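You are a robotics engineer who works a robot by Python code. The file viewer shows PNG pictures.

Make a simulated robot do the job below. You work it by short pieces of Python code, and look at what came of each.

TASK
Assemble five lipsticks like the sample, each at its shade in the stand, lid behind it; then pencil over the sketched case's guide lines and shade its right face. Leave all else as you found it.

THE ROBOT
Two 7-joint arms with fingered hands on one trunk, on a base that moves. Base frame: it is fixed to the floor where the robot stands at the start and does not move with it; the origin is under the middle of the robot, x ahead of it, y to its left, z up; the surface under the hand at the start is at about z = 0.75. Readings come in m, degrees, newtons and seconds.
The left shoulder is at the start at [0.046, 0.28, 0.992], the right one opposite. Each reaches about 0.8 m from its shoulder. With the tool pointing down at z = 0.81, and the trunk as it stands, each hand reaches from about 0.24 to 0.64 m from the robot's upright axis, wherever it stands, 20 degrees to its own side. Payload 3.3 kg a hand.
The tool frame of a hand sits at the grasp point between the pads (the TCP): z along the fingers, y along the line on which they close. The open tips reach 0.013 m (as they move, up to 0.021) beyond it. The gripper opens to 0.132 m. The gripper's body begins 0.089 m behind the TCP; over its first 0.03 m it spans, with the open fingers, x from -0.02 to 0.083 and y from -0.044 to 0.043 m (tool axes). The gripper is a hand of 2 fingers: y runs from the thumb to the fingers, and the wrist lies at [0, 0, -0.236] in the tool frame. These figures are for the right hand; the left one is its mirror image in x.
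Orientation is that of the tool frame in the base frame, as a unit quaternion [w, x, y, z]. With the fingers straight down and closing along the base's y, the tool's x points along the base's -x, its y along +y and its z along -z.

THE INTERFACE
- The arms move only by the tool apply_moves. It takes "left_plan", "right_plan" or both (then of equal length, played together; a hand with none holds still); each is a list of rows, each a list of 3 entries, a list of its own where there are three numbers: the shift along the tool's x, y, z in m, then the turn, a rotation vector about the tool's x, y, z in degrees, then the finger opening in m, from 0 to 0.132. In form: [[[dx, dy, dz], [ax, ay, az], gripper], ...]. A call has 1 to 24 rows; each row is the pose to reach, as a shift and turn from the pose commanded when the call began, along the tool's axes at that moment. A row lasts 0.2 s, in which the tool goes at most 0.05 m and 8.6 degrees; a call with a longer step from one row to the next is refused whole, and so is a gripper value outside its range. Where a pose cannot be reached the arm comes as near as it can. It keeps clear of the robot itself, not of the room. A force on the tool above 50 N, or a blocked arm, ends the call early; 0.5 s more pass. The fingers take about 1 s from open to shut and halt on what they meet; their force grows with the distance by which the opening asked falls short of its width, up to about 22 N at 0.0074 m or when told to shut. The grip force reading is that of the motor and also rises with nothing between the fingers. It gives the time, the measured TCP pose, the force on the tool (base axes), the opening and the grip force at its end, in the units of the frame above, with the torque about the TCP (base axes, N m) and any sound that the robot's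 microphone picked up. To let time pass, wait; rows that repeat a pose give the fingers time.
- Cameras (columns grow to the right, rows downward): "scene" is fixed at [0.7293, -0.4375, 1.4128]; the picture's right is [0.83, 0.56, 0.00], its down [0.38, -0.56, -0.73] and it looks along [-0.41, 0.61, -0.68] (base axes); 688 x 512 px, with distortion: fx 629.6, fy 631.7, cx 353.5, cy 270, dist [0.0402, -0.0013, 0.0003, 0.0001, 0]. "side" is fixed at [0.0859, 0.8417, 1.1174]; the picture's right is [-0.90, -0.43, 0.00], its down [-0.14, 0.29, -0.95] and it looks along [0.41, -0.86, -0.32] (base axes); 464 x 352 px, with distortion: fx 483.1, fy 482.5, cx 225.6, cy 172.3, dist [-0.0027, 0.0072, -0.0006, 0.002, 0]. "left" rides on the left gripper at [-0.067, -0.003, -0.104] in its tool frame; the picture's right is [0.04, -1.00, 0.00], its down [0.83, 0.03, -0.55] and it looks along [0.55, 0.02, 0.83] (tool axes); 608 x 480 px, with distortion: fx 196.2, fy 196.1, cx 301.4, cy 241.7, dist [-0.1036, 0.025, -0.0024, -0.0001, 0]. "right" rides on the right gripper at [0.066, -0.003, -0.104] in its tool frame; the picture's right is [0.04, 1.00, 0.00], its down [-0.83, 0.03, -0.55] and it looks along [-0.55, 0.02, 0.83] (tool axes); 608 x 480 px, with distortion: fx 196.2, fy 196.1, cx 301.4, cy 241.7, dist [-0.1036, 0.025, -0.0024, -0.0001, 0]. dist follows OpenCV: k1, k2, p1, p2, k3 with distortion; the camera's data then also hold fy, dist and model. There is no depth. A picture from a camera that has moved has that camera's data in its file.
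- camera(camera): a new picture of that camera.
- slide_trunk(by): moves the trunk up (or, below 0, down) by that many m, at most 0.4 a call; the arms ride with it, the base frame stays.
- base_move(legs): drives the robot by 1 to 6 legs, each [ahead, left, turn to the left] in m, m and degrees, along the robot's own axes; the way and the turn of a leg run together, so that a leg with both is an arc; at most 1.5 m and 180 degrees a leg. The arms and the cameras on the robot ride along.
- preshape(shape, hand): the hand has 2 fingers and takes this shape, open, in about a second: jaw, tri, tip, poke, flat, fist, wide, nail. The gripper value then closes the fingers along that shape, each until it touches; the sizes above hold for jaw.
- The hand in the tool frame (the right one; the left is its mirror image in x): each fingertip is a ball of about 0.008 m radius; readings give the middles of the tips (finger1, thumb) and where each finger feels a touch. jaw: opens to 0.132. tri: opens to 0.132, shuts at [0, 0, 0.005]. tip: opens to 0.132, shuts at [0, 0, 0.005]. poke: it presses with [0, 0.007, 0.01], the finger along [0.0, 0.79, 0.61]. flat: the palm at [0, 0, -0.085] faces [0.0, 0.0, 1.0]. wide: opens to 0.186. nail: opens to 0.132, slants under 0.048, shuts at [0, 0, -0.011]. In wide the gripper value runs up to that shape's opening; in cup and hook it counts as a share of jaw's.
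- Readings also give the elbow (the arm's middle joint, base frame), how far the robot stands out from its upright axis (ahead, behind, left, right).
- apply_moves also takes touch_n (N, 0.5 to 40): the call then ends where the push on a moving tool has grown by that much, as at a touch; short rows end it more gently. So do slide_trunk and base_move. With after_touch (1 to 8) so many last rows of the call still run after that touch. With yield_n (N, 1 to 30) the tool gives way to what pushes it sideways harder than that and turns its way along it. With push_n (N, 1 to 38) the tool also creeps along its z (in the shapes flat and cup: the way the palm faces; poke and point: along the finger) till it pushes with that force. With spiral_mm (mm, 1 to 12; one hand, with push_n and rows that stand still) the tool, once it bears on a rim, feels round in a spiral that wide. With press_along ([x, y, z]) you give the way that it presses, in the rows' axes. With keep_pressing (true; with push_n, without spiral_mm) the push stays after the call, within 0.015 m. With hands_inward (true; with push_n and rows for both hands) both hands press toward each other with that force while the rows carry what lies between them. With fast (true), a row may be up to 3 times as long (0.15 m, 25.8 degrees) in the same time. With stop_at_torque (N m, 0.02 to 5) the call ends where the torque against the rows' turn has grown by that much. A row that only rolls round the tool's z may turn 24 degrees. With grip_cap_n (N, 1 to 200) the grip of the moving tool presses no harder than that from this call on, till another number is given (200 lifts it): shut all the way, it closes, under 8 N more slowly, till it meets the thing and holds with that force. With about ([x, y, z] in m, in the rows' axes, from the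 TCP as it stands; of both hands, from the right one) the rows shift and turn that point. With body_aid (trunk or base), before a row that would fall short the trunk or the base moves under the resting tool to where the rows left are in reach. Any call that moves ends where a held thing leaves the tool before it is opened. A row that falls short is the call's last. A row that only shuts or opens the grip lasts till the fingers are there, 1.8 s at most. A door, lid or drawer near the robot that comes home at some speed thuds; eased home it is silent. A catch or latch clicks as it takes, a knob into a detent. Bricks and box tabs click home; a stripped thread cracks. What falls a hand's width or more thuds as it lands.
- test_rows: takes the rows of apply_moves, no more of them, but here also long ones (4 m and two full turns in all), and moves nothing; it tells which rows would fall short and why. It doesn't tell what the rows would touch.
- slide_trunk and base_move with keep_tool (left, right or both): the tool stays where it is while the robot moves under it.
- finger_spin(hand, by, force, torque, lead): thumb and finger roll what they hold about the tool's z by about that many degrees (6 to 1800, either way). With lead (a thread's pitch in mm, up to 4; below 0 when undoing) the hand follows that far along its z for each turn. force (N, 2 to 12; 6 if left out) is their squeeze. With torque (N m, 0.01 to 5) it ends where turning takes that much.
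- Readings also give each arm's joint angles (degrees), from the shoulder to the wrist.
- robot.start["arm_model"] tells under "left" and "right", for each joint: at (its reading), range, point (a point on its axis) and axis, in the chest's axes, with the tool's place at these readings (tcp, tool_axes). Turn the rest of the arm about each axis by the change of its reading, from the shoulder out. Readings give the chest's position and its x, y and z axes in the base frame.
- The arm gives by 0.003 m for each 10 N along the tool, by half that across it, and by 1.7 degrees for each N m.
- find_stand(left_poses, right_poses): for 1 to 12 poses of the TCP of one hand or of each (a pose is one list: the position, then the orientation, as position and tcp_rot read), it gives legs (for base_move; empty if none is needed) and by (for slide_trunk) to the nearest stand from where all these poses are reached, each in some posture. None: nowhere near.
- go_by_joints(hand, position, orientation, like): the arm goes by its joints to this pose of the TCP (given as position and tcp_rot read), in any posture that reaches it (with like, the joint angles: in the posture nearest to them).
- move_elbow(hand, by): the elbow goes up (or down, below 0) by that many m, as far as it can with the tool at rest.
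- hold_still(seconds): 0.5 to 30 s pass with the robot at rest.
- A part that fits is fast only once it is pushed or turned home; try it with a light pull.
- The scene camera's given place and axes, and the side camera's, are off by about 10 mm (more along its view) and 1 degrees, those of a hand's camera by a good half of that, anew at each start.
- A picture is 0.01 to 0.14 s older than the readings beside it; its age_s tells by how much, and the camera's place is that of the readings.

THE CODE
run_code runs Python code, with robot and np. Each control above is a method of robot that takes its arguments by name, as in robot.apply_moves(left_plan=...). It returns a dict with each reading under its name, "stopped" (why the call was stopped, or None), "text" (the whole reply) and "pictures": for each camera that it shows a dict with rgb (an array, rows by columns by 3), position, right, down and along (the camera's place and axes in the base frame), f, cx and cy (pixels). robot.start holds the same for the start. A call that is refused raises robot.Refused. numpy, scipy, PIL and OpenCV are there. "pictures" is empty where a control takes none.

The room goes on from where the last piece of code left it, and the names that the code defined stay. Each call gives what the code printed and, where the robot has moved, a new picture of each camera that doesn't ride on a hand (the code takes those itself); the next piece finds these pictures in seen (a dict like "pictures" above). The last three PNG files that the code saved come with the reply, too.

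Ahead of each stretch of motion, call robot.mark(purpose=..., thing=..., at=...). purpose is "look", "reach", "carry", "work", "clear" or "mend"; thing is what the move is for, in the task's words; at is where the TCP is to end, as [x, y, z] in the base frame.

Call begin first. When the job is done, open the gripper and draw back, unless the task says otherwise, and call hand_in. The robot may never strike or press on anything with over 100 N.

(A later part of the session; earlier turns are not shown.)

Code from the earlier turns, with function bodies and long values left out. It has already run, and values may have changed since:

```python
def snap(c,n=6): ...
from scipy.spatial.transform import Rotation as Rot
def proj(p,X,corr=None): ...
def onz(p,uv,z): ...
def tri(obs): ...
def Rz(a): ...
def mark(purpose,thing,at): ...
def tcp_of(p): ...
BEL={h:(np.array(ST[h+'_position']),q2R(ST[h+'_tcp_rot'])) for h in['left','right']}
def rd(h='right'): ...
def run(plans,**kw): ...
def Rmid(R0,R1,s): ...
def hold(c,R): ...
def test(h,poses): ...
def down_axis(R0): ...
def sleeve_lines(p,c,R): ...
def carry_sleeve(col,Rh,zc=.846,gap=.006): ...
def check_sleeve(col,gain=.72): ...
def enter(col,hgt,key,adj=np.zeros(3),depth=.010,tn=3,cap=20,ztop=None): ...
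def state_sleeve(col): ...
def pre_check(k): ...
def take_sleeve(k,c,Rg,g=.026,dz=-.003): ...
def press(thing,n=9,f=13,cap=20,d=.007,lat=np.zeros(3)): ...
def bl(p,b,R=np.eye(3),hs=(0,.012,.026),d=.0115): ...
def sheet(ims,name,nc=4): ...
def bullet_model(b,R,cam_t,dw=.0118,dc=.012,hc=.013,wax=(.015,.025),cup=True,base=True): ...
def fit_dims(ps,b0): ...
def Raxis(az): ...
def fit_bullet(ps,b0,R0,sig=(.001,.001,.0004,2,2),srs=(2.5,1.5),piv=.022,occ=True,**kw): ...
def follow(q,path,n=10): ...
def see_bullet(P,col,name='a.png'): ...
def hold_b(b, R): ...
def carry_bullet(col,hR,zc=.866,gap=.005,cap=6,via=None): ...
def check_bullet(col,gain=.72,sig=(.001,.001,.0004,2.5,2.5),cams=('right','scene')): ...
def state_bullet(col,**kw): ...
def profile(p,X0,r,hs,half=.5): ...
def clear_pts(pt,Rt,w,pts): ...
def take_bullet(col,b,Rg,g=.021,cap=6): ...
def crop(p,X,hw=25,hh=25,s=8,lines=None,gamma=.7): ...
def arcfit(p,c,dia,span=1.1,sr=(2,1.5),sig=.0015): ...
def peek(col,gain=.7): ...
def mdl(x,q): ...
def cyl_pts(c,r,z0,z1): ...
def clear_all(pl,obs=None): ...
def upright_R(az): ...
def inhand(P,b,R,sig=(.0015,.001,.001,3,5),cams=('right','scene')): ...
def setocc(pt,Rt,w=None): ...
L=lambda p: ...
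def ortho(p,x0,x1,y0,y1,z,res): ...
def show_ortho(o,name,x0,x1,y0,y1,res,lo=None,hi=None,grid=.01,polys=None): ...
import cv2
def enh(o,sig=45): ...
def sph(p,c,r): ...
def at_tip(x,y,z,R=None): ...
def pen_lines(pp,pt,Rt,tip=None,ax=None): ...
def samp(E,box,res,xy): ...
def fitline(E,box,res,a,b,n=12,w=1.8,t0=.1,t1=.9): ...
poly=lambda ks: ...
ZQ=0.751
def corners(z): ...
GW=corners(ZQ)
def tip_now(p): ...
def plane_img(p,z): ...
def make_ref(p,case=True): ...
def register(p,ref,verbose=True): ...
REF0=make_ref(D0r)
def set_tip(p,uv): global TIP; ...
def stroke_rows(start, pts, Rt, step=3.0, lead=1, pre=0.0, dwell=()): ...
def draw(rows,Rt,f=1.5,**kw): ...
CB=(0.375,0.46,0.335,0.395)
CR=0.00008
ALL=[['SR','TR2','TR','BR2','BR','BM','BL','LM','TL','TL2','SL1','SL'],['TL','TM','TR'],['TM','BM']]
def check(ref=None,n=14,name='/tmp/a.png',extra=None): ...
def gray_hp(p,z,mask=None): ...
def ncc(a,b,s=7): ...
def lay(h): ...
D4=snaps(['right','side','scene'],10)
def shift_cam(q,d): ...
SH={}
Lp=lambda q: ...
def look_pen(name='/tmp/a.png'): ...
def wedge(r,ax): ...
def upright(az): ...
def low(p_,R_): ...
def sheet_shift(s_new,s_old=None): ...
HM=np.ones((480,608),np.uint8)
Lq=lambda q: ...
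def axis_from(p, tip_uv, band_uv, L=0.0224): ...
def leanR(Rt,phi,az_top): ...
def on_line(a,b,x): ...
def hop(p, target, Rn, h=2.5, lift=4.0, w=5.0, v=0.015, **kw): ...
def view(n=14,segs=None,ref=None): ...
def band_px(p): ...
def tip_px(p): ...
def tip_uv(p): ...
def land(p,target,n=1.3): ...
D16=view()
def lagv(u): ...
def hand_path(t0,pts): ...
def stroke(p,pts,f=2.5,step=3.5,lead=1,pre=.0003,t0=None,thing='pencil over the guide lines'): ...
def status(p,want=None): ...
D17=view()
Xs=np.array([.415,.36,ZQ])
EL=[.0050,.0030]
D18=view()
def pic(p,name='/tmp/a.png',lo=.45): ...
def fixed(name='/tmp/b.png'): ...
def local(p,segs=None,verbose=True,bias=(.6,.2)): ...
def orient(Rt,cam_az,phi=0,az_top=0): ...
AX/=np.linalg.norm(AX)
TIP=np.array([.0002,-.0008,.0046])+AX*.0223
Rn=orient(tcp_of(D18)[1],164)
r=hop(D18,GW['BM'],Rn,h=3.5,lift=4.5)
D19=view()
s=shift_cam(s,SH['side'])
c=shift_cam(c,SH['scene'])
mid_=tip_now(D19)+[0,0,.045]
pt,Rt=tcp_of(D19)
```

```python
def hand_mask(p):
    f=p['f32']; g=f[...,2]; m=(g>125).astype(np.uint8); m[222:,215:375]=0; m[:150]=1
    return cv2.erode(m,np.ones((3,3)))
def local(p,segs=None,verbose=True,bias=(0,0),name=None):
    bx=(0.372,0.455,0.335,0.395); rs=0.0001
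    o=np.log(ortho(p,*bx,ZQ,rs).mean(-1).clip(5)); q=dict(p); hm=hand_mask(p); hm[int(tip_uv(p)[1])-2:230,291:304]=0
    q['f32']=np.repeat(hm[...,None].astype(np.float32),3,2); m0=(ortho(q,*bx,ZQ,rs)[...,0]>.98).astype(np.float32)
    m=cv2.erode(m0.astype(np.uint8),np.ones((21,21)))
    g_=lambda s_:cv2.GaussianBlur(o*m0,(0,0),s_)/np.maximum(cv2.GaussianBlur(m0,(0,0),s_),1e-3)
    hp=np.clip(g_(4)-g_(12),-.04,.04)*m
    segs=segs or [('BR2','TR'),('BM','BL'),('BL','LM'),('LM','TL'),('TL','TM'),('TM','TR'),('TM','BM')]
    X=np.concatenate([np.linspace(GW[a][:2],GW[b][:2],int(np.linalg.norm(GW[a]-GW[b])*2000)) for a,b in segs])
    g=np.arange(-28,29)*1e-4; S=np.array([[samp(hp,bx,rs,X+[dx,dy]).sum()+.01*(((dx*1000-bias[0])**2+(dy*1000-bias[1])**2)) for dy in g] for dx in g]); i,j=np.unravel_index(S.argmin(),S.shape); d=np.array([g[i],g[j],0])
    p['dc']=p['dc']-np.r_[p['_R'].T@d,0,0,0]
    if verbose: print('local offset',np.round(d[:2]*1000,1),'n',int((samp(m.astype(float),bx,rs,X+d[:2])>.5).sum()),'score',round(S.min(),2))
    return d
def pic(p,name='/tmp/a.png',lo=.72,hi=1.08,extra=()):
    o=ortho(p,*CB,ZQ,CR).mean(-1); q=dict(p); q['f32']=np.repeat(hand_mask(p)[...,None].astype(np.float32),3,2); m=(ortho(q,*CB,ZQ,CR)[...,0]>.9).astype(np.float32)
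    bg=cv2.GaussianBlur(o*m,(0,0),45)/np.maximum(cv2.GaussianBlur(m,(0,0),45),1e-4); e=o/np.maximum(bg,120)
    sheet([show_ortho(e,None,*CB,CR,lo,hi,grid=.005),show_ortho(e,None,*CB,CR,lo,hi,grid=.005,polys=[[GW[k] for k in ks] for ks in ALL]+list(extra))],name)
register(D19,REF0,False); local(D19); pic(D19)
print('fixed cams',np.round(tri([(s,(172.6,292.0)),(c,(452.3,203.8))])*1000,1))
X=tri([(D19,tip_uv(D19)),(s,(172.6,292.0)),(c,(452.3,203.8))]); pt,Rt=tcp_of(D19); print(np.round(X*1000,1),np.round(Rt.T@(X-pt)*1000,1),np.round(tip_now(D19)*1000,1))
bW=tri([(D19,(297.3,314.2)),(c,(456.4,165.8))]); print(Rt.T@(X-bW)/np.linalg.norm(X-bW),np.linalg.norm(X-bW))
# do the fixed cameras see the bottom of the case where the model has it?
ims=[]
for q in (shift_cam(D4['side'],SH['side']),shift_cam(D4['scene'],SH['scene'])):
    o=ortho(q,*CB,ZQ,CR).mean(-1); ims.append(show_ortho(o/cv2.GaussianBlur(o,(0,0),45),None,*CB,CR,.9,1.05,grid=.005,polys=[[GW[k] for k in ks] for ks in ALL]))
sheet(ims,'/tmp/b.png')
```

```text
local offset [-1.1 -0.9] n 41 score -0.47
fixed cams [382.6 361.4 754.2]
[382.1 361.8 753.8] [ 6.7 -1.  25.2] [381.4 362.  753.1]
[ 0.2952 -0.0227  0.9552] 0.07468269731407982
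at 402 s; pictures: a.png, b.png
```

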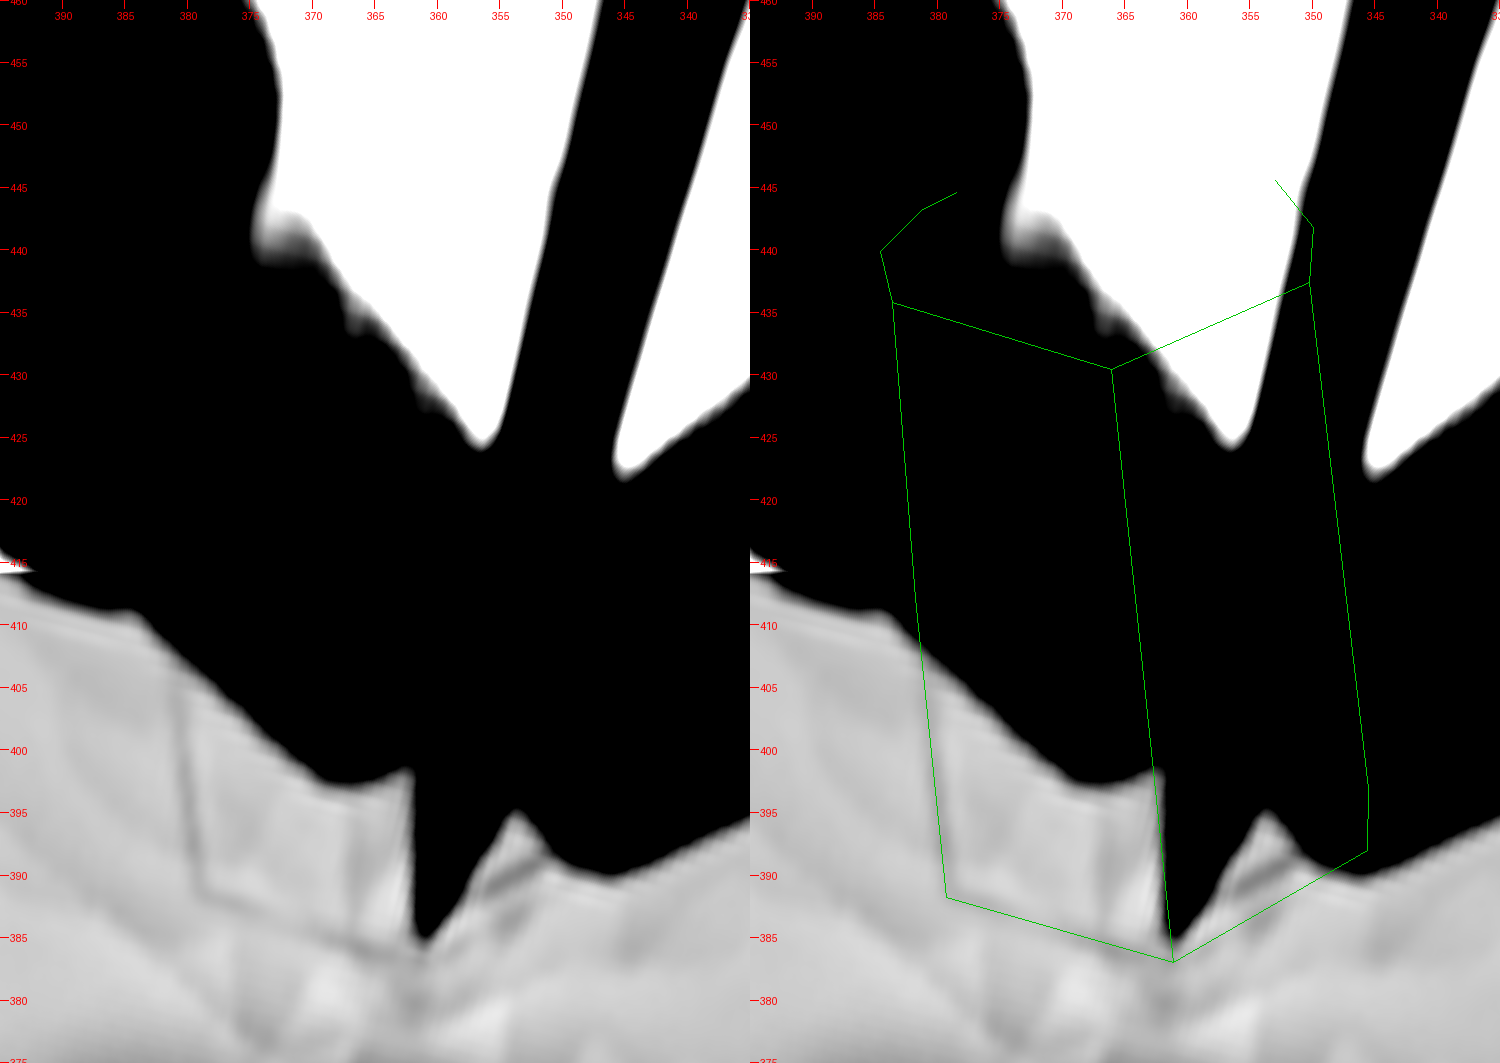

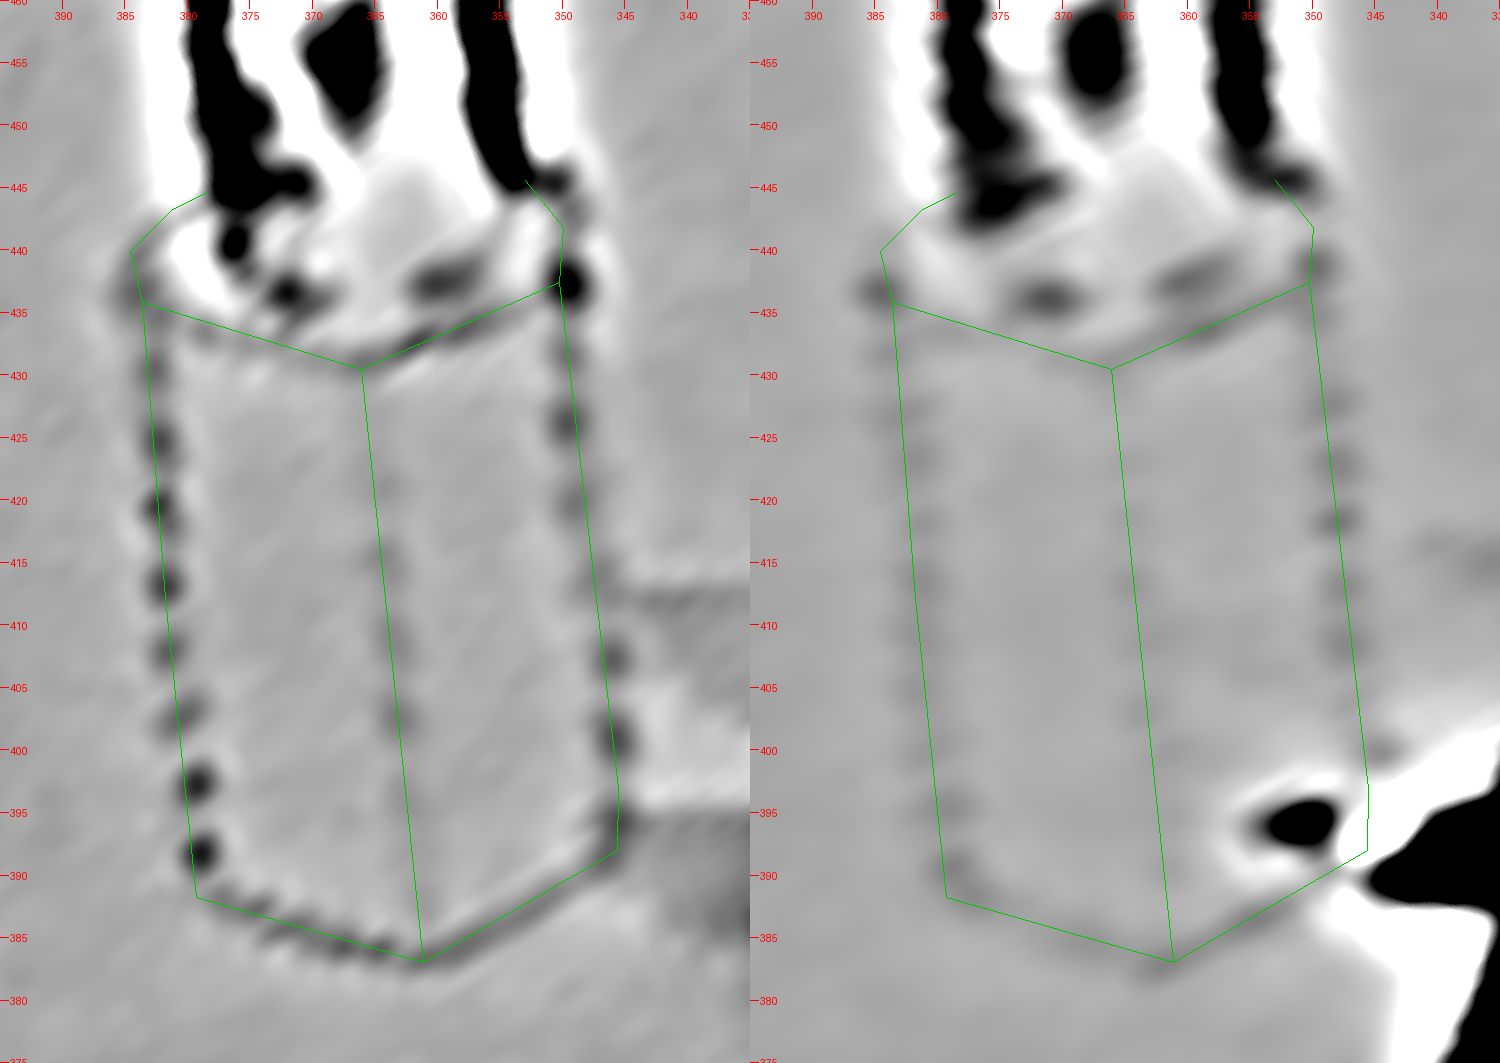

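View /tmp/a.png

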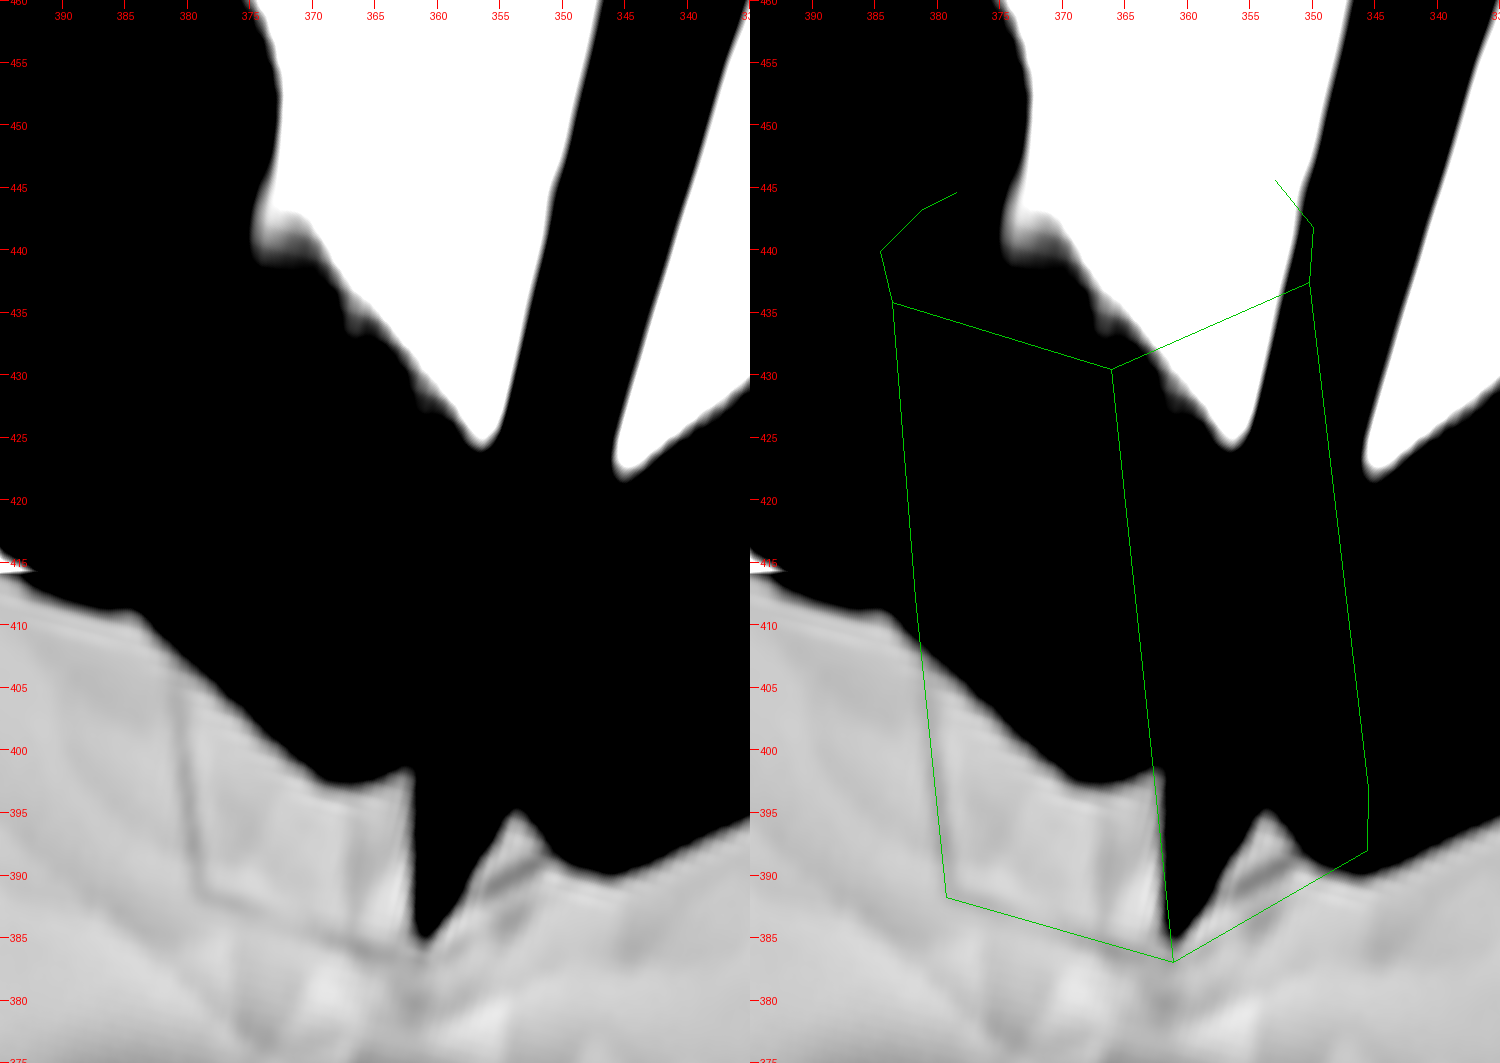

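```python
TIP=np.array([.0069,-.0010,.0254]); AX=np.array([.297,-.02,.955]); AX/=np.linalg.norm(AX); print(set_tip(D19,tip_uv(D19)))
def land(p,target,n=1.3,Rn=None):
    pt,Rt=tcp_of(p); BEL['right']=(pt.copy(),Rt.copy()); tn=pt+Rt@TIP; dxy=(target-tn)*[1,1,0]; h=(tn[2]-ZQ)*1000; Rn=Rt if Rn is None else Rn
    print('land: dxy',np.round(dxy[:2]*1000,1),'h',round(h,1),'turn',round(np.degrees(Rot.from_matrix(Rt.T@Rn).magnitude()),1))
    k=2; zs_=[max(0,h-1.6)*(i+1)/k for i in range(k)]+[z for z in h+np.arange(-1.0,3.2,.5) if z>0]
    rows=[]
    for i,z in enumerate(zs_):
        f=min(1,(i+1)/k); R_=Rmid(Rt,Rn,f); rows.append((tn+dxy*f-[0,0,z/1000]-R_@TIP,R_,0))
    return run({'right':rows},touch_n=n)
EL=[.0045,.0004]; EAZ=[6.5]
def lagv(u):
    A=Rz(EAZ[0])[:2,:2]; return A@np.diag(EL)@A.T@u
def stroke(p,pts,f=2.5,step=3.5,lead=1,pre=.0003,t0=None,thing='pencil over the guide lines'):
    pt,Rt=tcp_of(p); h0=tip_now(p); t0=onz(p,tip_uv(p),ZQ) if t0 is None else t0
    EAZ[0]=np.degrees(np.arctan2(Rt[1,1],Rt[0,1]))-90
    Hh=hand_path(t0,pts)
    if np.linalg.norm(Hh[0]-h0[:2])<.0008: Hh=Hh[1:]
    rows=stroke_rows(h0,Hh,Rt,step=step,lead=lead,pre=pre)
    mark('work',thing,rd()[0]+np.r_[Hh[-1]-h0[:2],0]); return draw(rows,Rt,f)
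r=land(D19,GW['BM'],Rn=orient(tcp_of(D19)[1],164))
D20=view(); status(D20,GW['BM']); pic(D20)
```

```text
[ 7.319  -1.0301 25.5901]
land: dxy [ 1.3 -0.8] h 2.3 turn 2.1
[right] t=404.0 p=[0.3832 0.3605 0.7771] err=[ 0.7 -1.3  2.5] er=[-0.2  0.2  0.2] F=[-0.1, 0.1, 1.5] w=0.0039 gf=22.4 j=[74, 0, -115, 83, -74, -28, 127] stop=stopped in row 9 (right hand): the force on the tool changed by as much as was asked; the commanded pose now lies on the row's line, as far along as the tool got
local offset [-0.8 -1.2] n 38 score -0.4
tip [382.9 361.8 750.9]
tip px [297.2 212.8] band [297.1 314. ] on paper [383.8 361.6] lag [-0.9  0.2 -0.1] err [0.8 0.4]
at 404 s; pictures: scene, side, a.png
```

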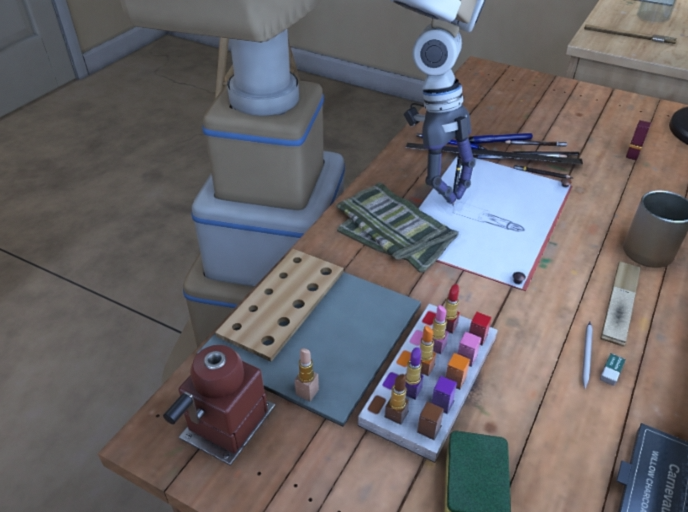

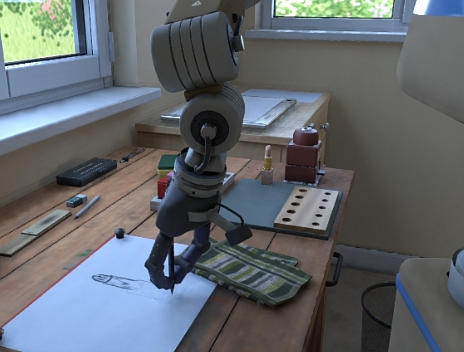

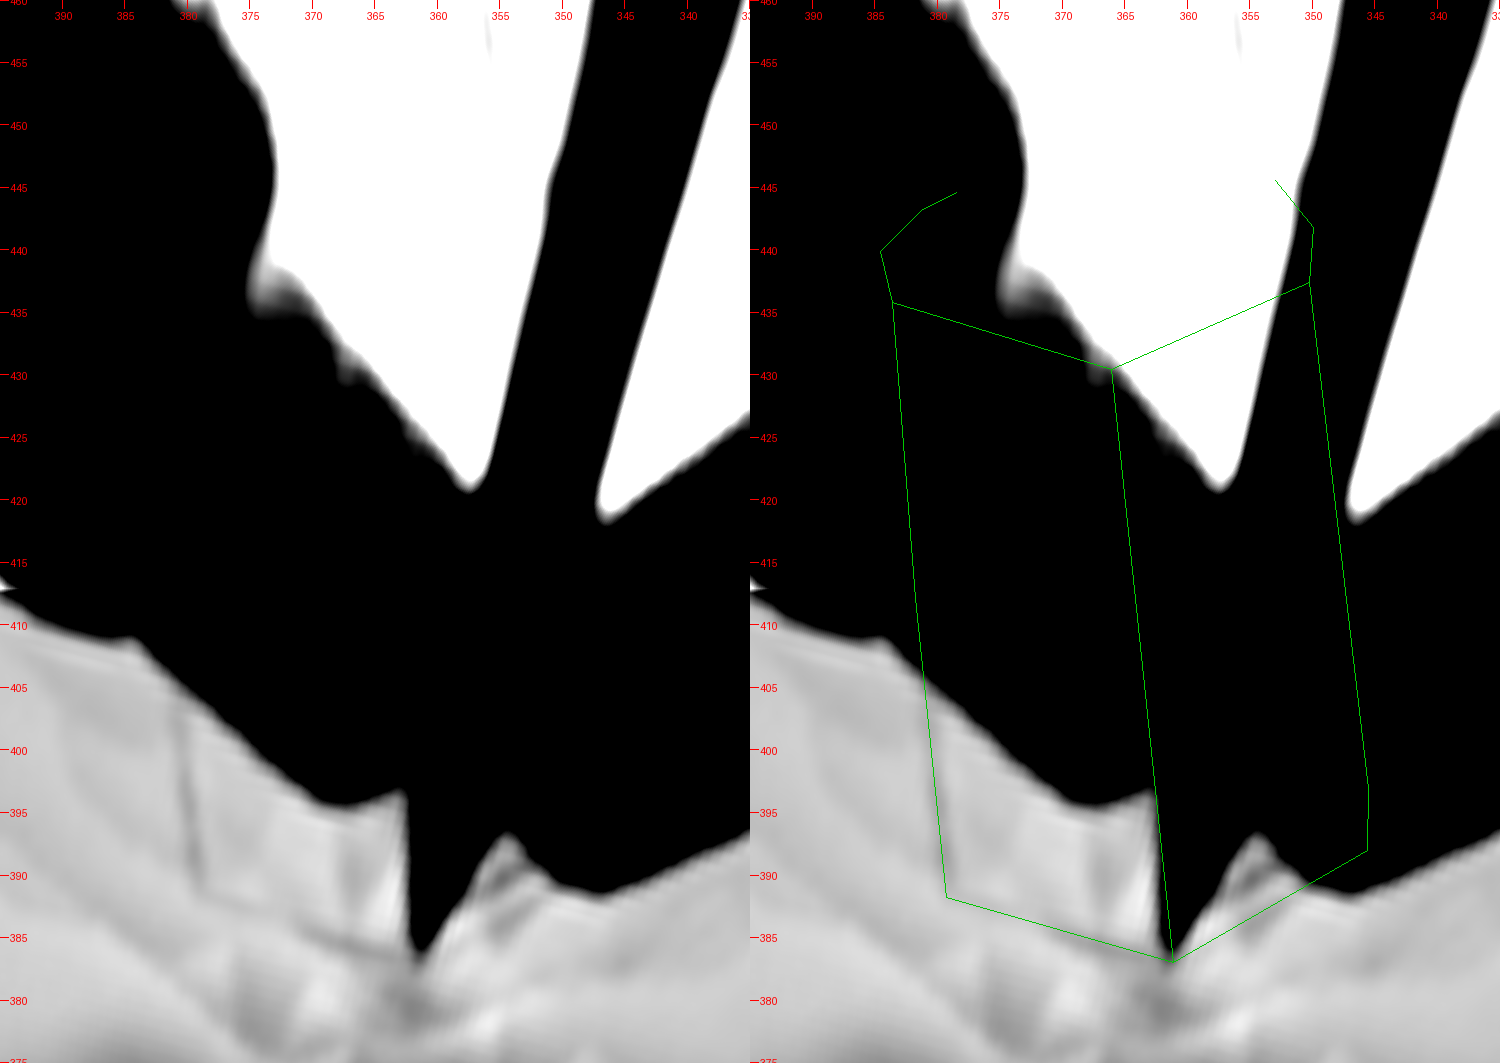

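```python
r=stroke(D20,[GW['BL']],f=2.8,step=3.0,lead=2,t0=tip_now(D20))
D21=view(); status(D21,GW['BL']); pic(D21); _=fixed()
```

```text
[right] t=406.2 p=[0.386  0.3781 0.7767] F=[0.5, -0.3, 1.9] w=0.0043 gf=22.1 j=[74.4, -3.2, -114.3, 77.5, -72.7, -26.2, 123.9] stop=None
9 rows; touch [[0.0, 0.0046, 0.0045], [0.0, -0.0029, 0.004]] torque [-0.02, 0.0, -0.01] mean None
[]
local offset [0.4 1.9] n 35 score -0.85
tip [388.3 377.9 748.9]
tip px [297.2 212.3] band [298.7 314.6] on paper [386.9 378.3] lag [ 1.3 -0.4 -2.1] err [-1.3 -0.9]
sheet (np.float64(0.1), np.float64(0.1), 0.99)
at 406 s; pictures: scene, side, a.png, b.png
```

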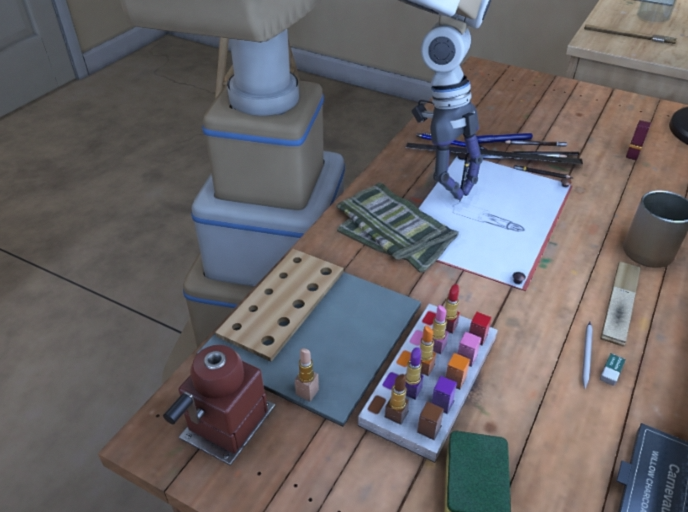

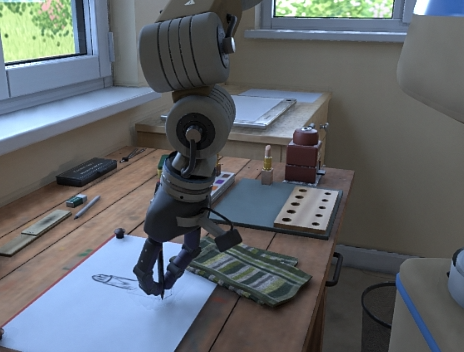

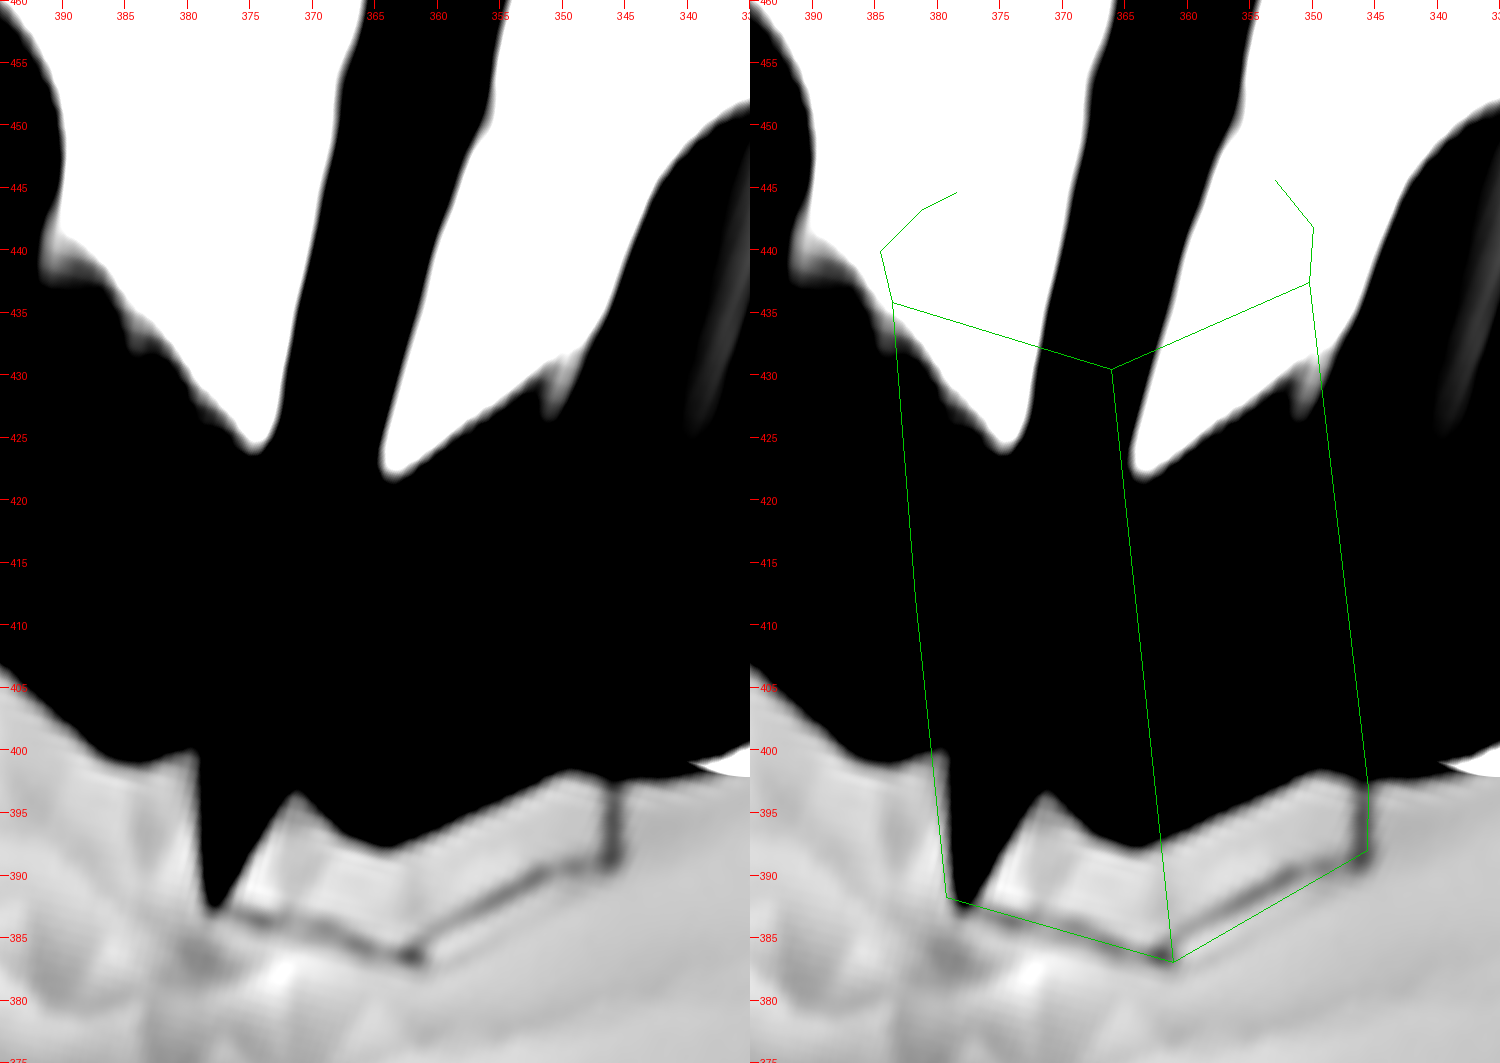

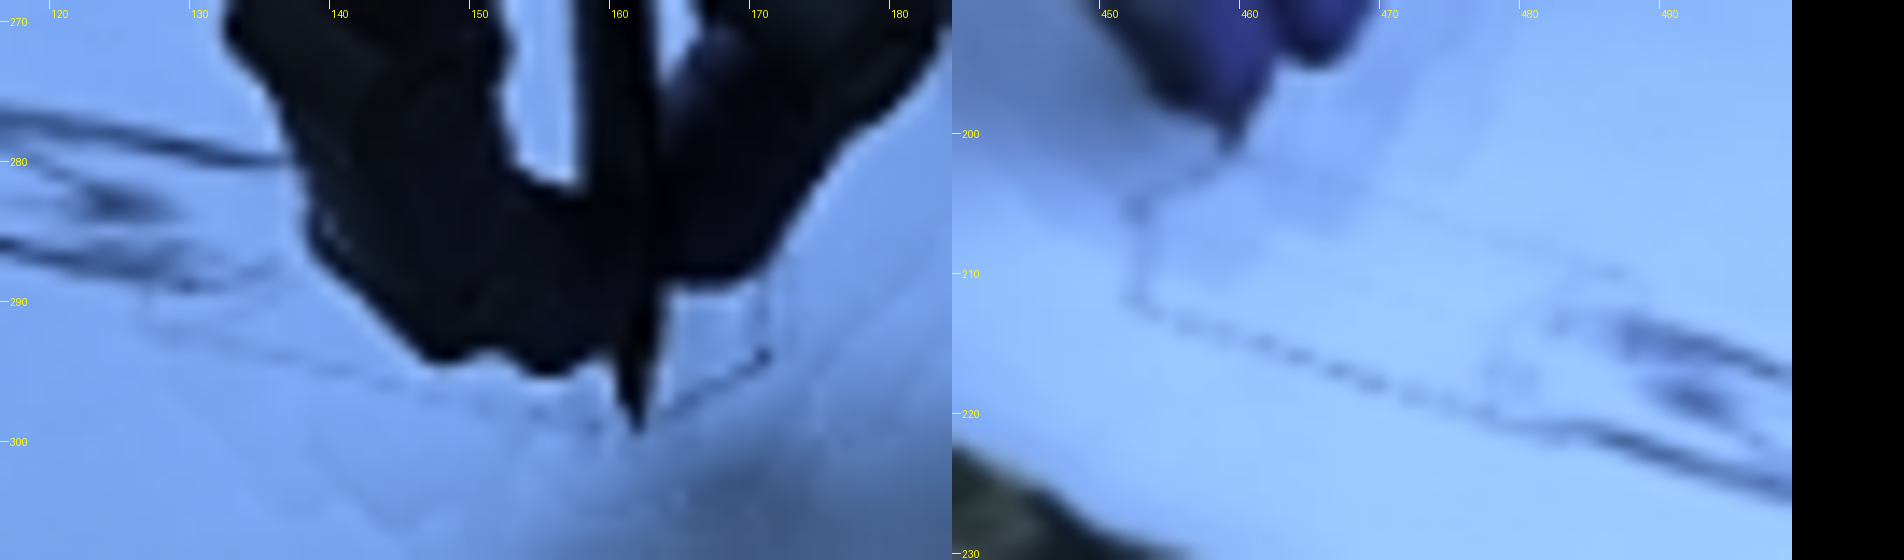

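```python
def fix_tip(p,X):
    # shift picture p's pose so that the nominal point is at X
    d=np.array(X)-tip_now(p); p['dc']=p['dc']+np.r_[p['_R'].T@d,0,0,0]
s=shift_cam(_[0],SH['side']); c=shift_cam(_[1],SH['scene'])
print(np.round(onz(s,(162.0,299.4),ZQ)*1000,1),np.round(onz(c,(459.2,201.8),ZQ)*1000,1),np.round(tri([(s,(162.0,299.4)),(c,(459.2,201.8))])*1000,1),GW['BL'])
fix_tip(D21,[.3880,.3790,ZQ-.0004])
Rn=orient(tcp_of(D21)[1],185.3)
mark('work','pencil over the guide lines',GW['BL']-Rn@TIP)
r=hop(D21,GW['BL'],Rn,h=3,lift=3.5)
D22=view(segs=[('BR2','TR'),('BR2','BR'),('BM','BL')]); status(D22); pic(D22); s,c=fixed(); s=shift_cam(s,SH['side']); c=shift_cam(c,SH['scene'])
print(proj(s,tip_now(D22)),proj(c,tip_now(D22)))
```

```text
[388.2 378.2 751. ] [388.1 377.6 751. ] [388.2 377.9 750.8] [0.3882 0.3793 0.751 ]
[right] t=408.0 p=[0.3856 0.3779 0.7799] err=[-2.  -1.8 -0.7] er=[-0.4  0.3  0.2] F=[-0.2, 0.6, -0.2] w=0.0043 gf=21.8 j=[77, 2, -118, 87, -65, -29, 105] stop=None
local offset [1.4 0.7] n 41 score -1.5
tip [387.6 379.2 752.4]
tip px [297.3 212.1] band [297.3 314.9] on paper [389.1 379.5] lag [-1.5 -0.3  1.4] 
sheet (np.float64(0.1), np.float64(0.1), 0.99)
[[161.9298 298.9794]] [[459.4415 200.5465]]
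at 408 s; pictures: scene, side, a.png, b.png
```

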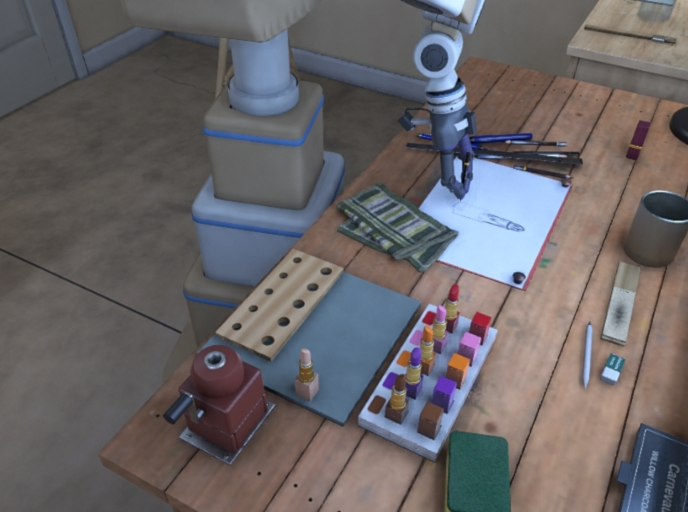

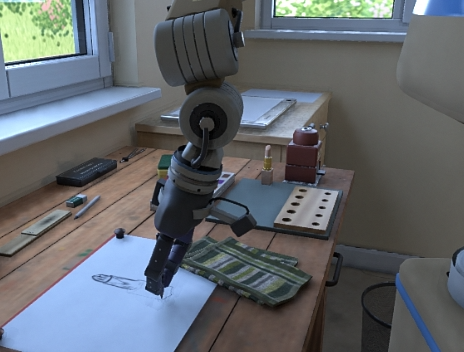

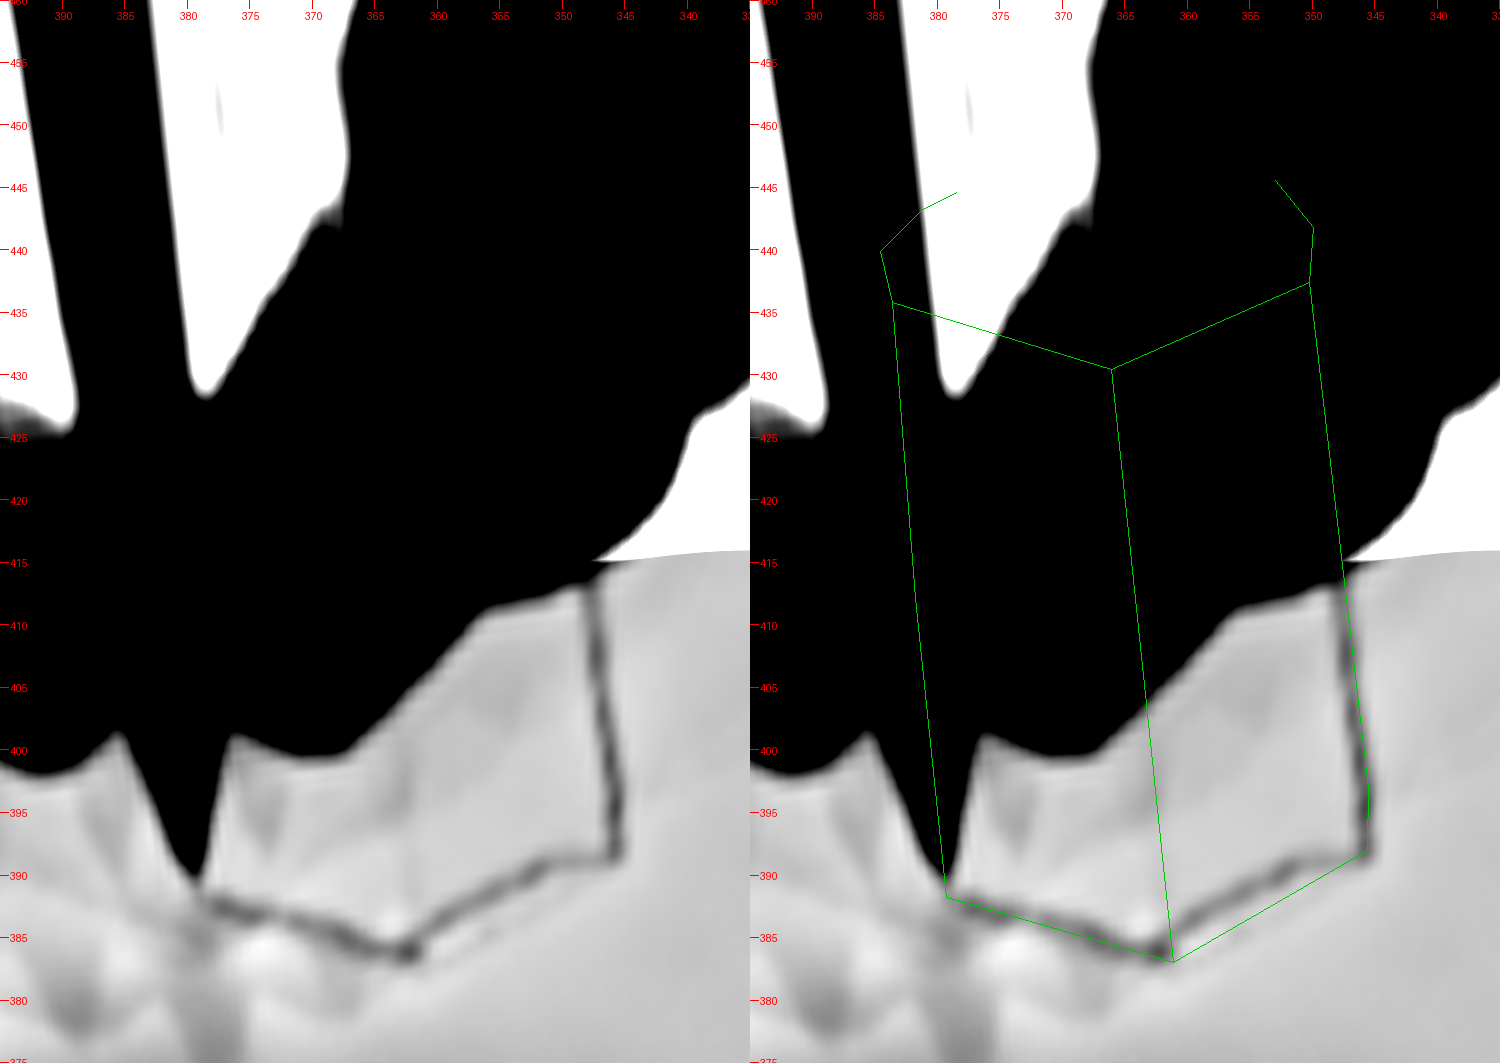

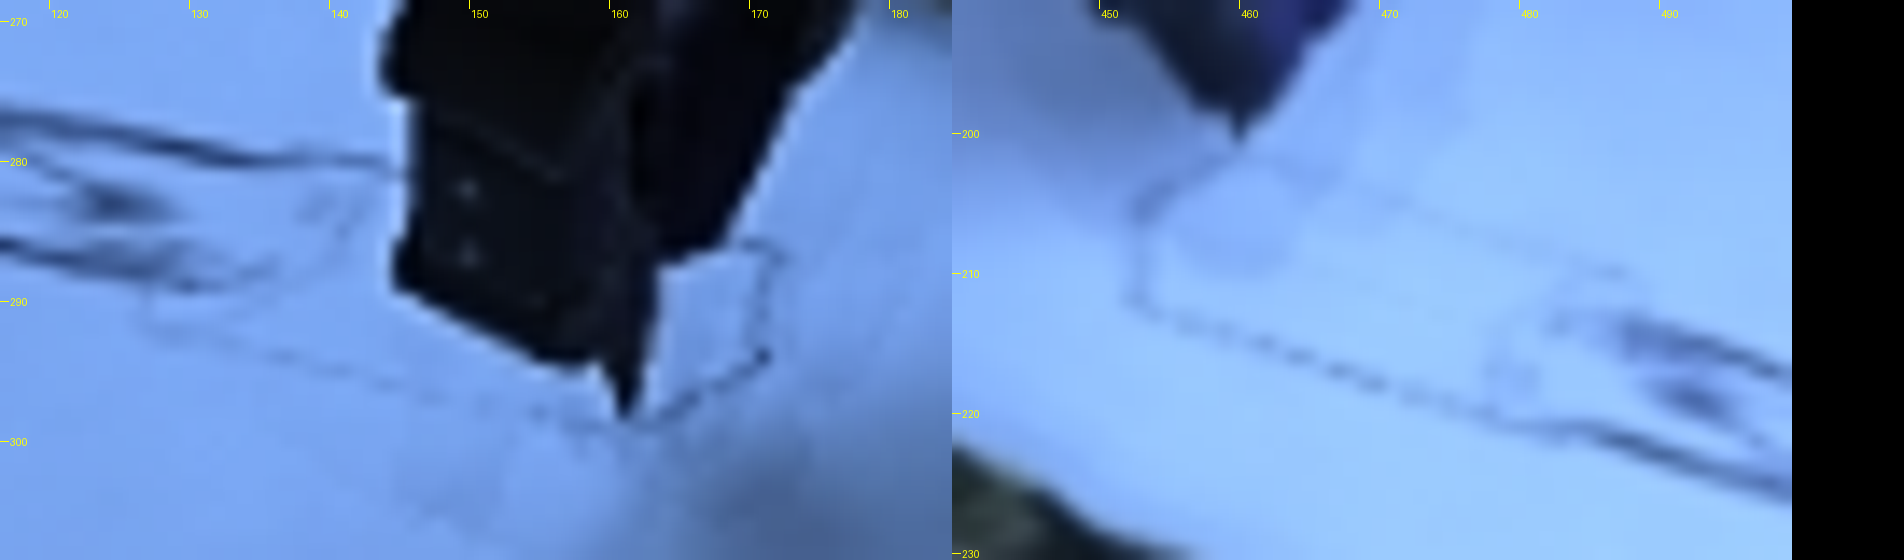

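```python
fix_tip(D22,[.3881,.3790,.7525])
r=land(D22,GW['BL']+[-.0002,0,0])
SEG=[('BR2','TR'),('BR2','BR'),('BM','BL')]
D23=view(segs=SEG); status(D23,GW['BL'])
t=onz(D23,tip_uv(D23),ZQ); print(t)
assert np.linalg.norm((t-GW['BL'])[:2])<.002
fix_tip(D23,np.r_[t[:2]-[.0003,0],ZQ-.0002])
r=stroke(D23,[GW['LM'],GW['TL']],f=2.6,step=3.6,lead=2,t0=tip_now(D23))
D24=view(segs=[('BR2','TR'),('BM','BL'),('TL','TM'),('TM','TR'),('TM','BM')]); status(D24,GW['TL']); pic(D24); _=fixed()
```

```text
land: dxy [-0.1  0.3] h 1.5 turn 0.0
[right] t=410.7 p=[0.3875 0.3784 0.777 ] err=[-0.  -1.6  2.4] er=[0.3 0.1 0.2] F=[-0.1, 0.3, -0.1] w=0.0043 gf=21.7 j=[77, 2, -118, 87, -64, -29, 104] stop=stopped in row 11 (right hand): the force on the tool changed by as much as was asked; the commanded pose now lies on the row's line, as far along as the tool got
local offset [1.4 0.7] n 40 score -1.41
tip [388.  379.7 751. ]
tip px [297.3 212.5] band [298.1 314.3] on paper [388.6 379.9] lag [-0.6 -0.2 -0. ] err [0.3 0.7]
[0.3886 0.3799 0.751 ]
[right] t=414.7 p=[0.4389 0.3828 0.7767] F=[-0.6, -0.5, 2.0] w=0.0044 gf=22.1 j=[77.8, 3.8, -117.9, 76.7, -59.1, -23.3, 92.5] stop=None
18 rows; touch [[0.0, 0.0039, 0.0039], [-0.0002, -0.0032, 0.0035]] torque [-0.03, 0.0, -0.03] mean None
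[]
local offset [0.6 0.2] n 270 score -5.83
tip [438.8 383.9 750. ]
tip px [297.4 204.6] band [298.  321.6] on paper [431.3 383.2] lag [ 7.5  0.7 -1. ] err [-4.5 -0.4]
sheet (np.float64(0.1), np.float64(0.0), 0.33)
at 415 s; pictures: scene, side, a.png, b.png
```

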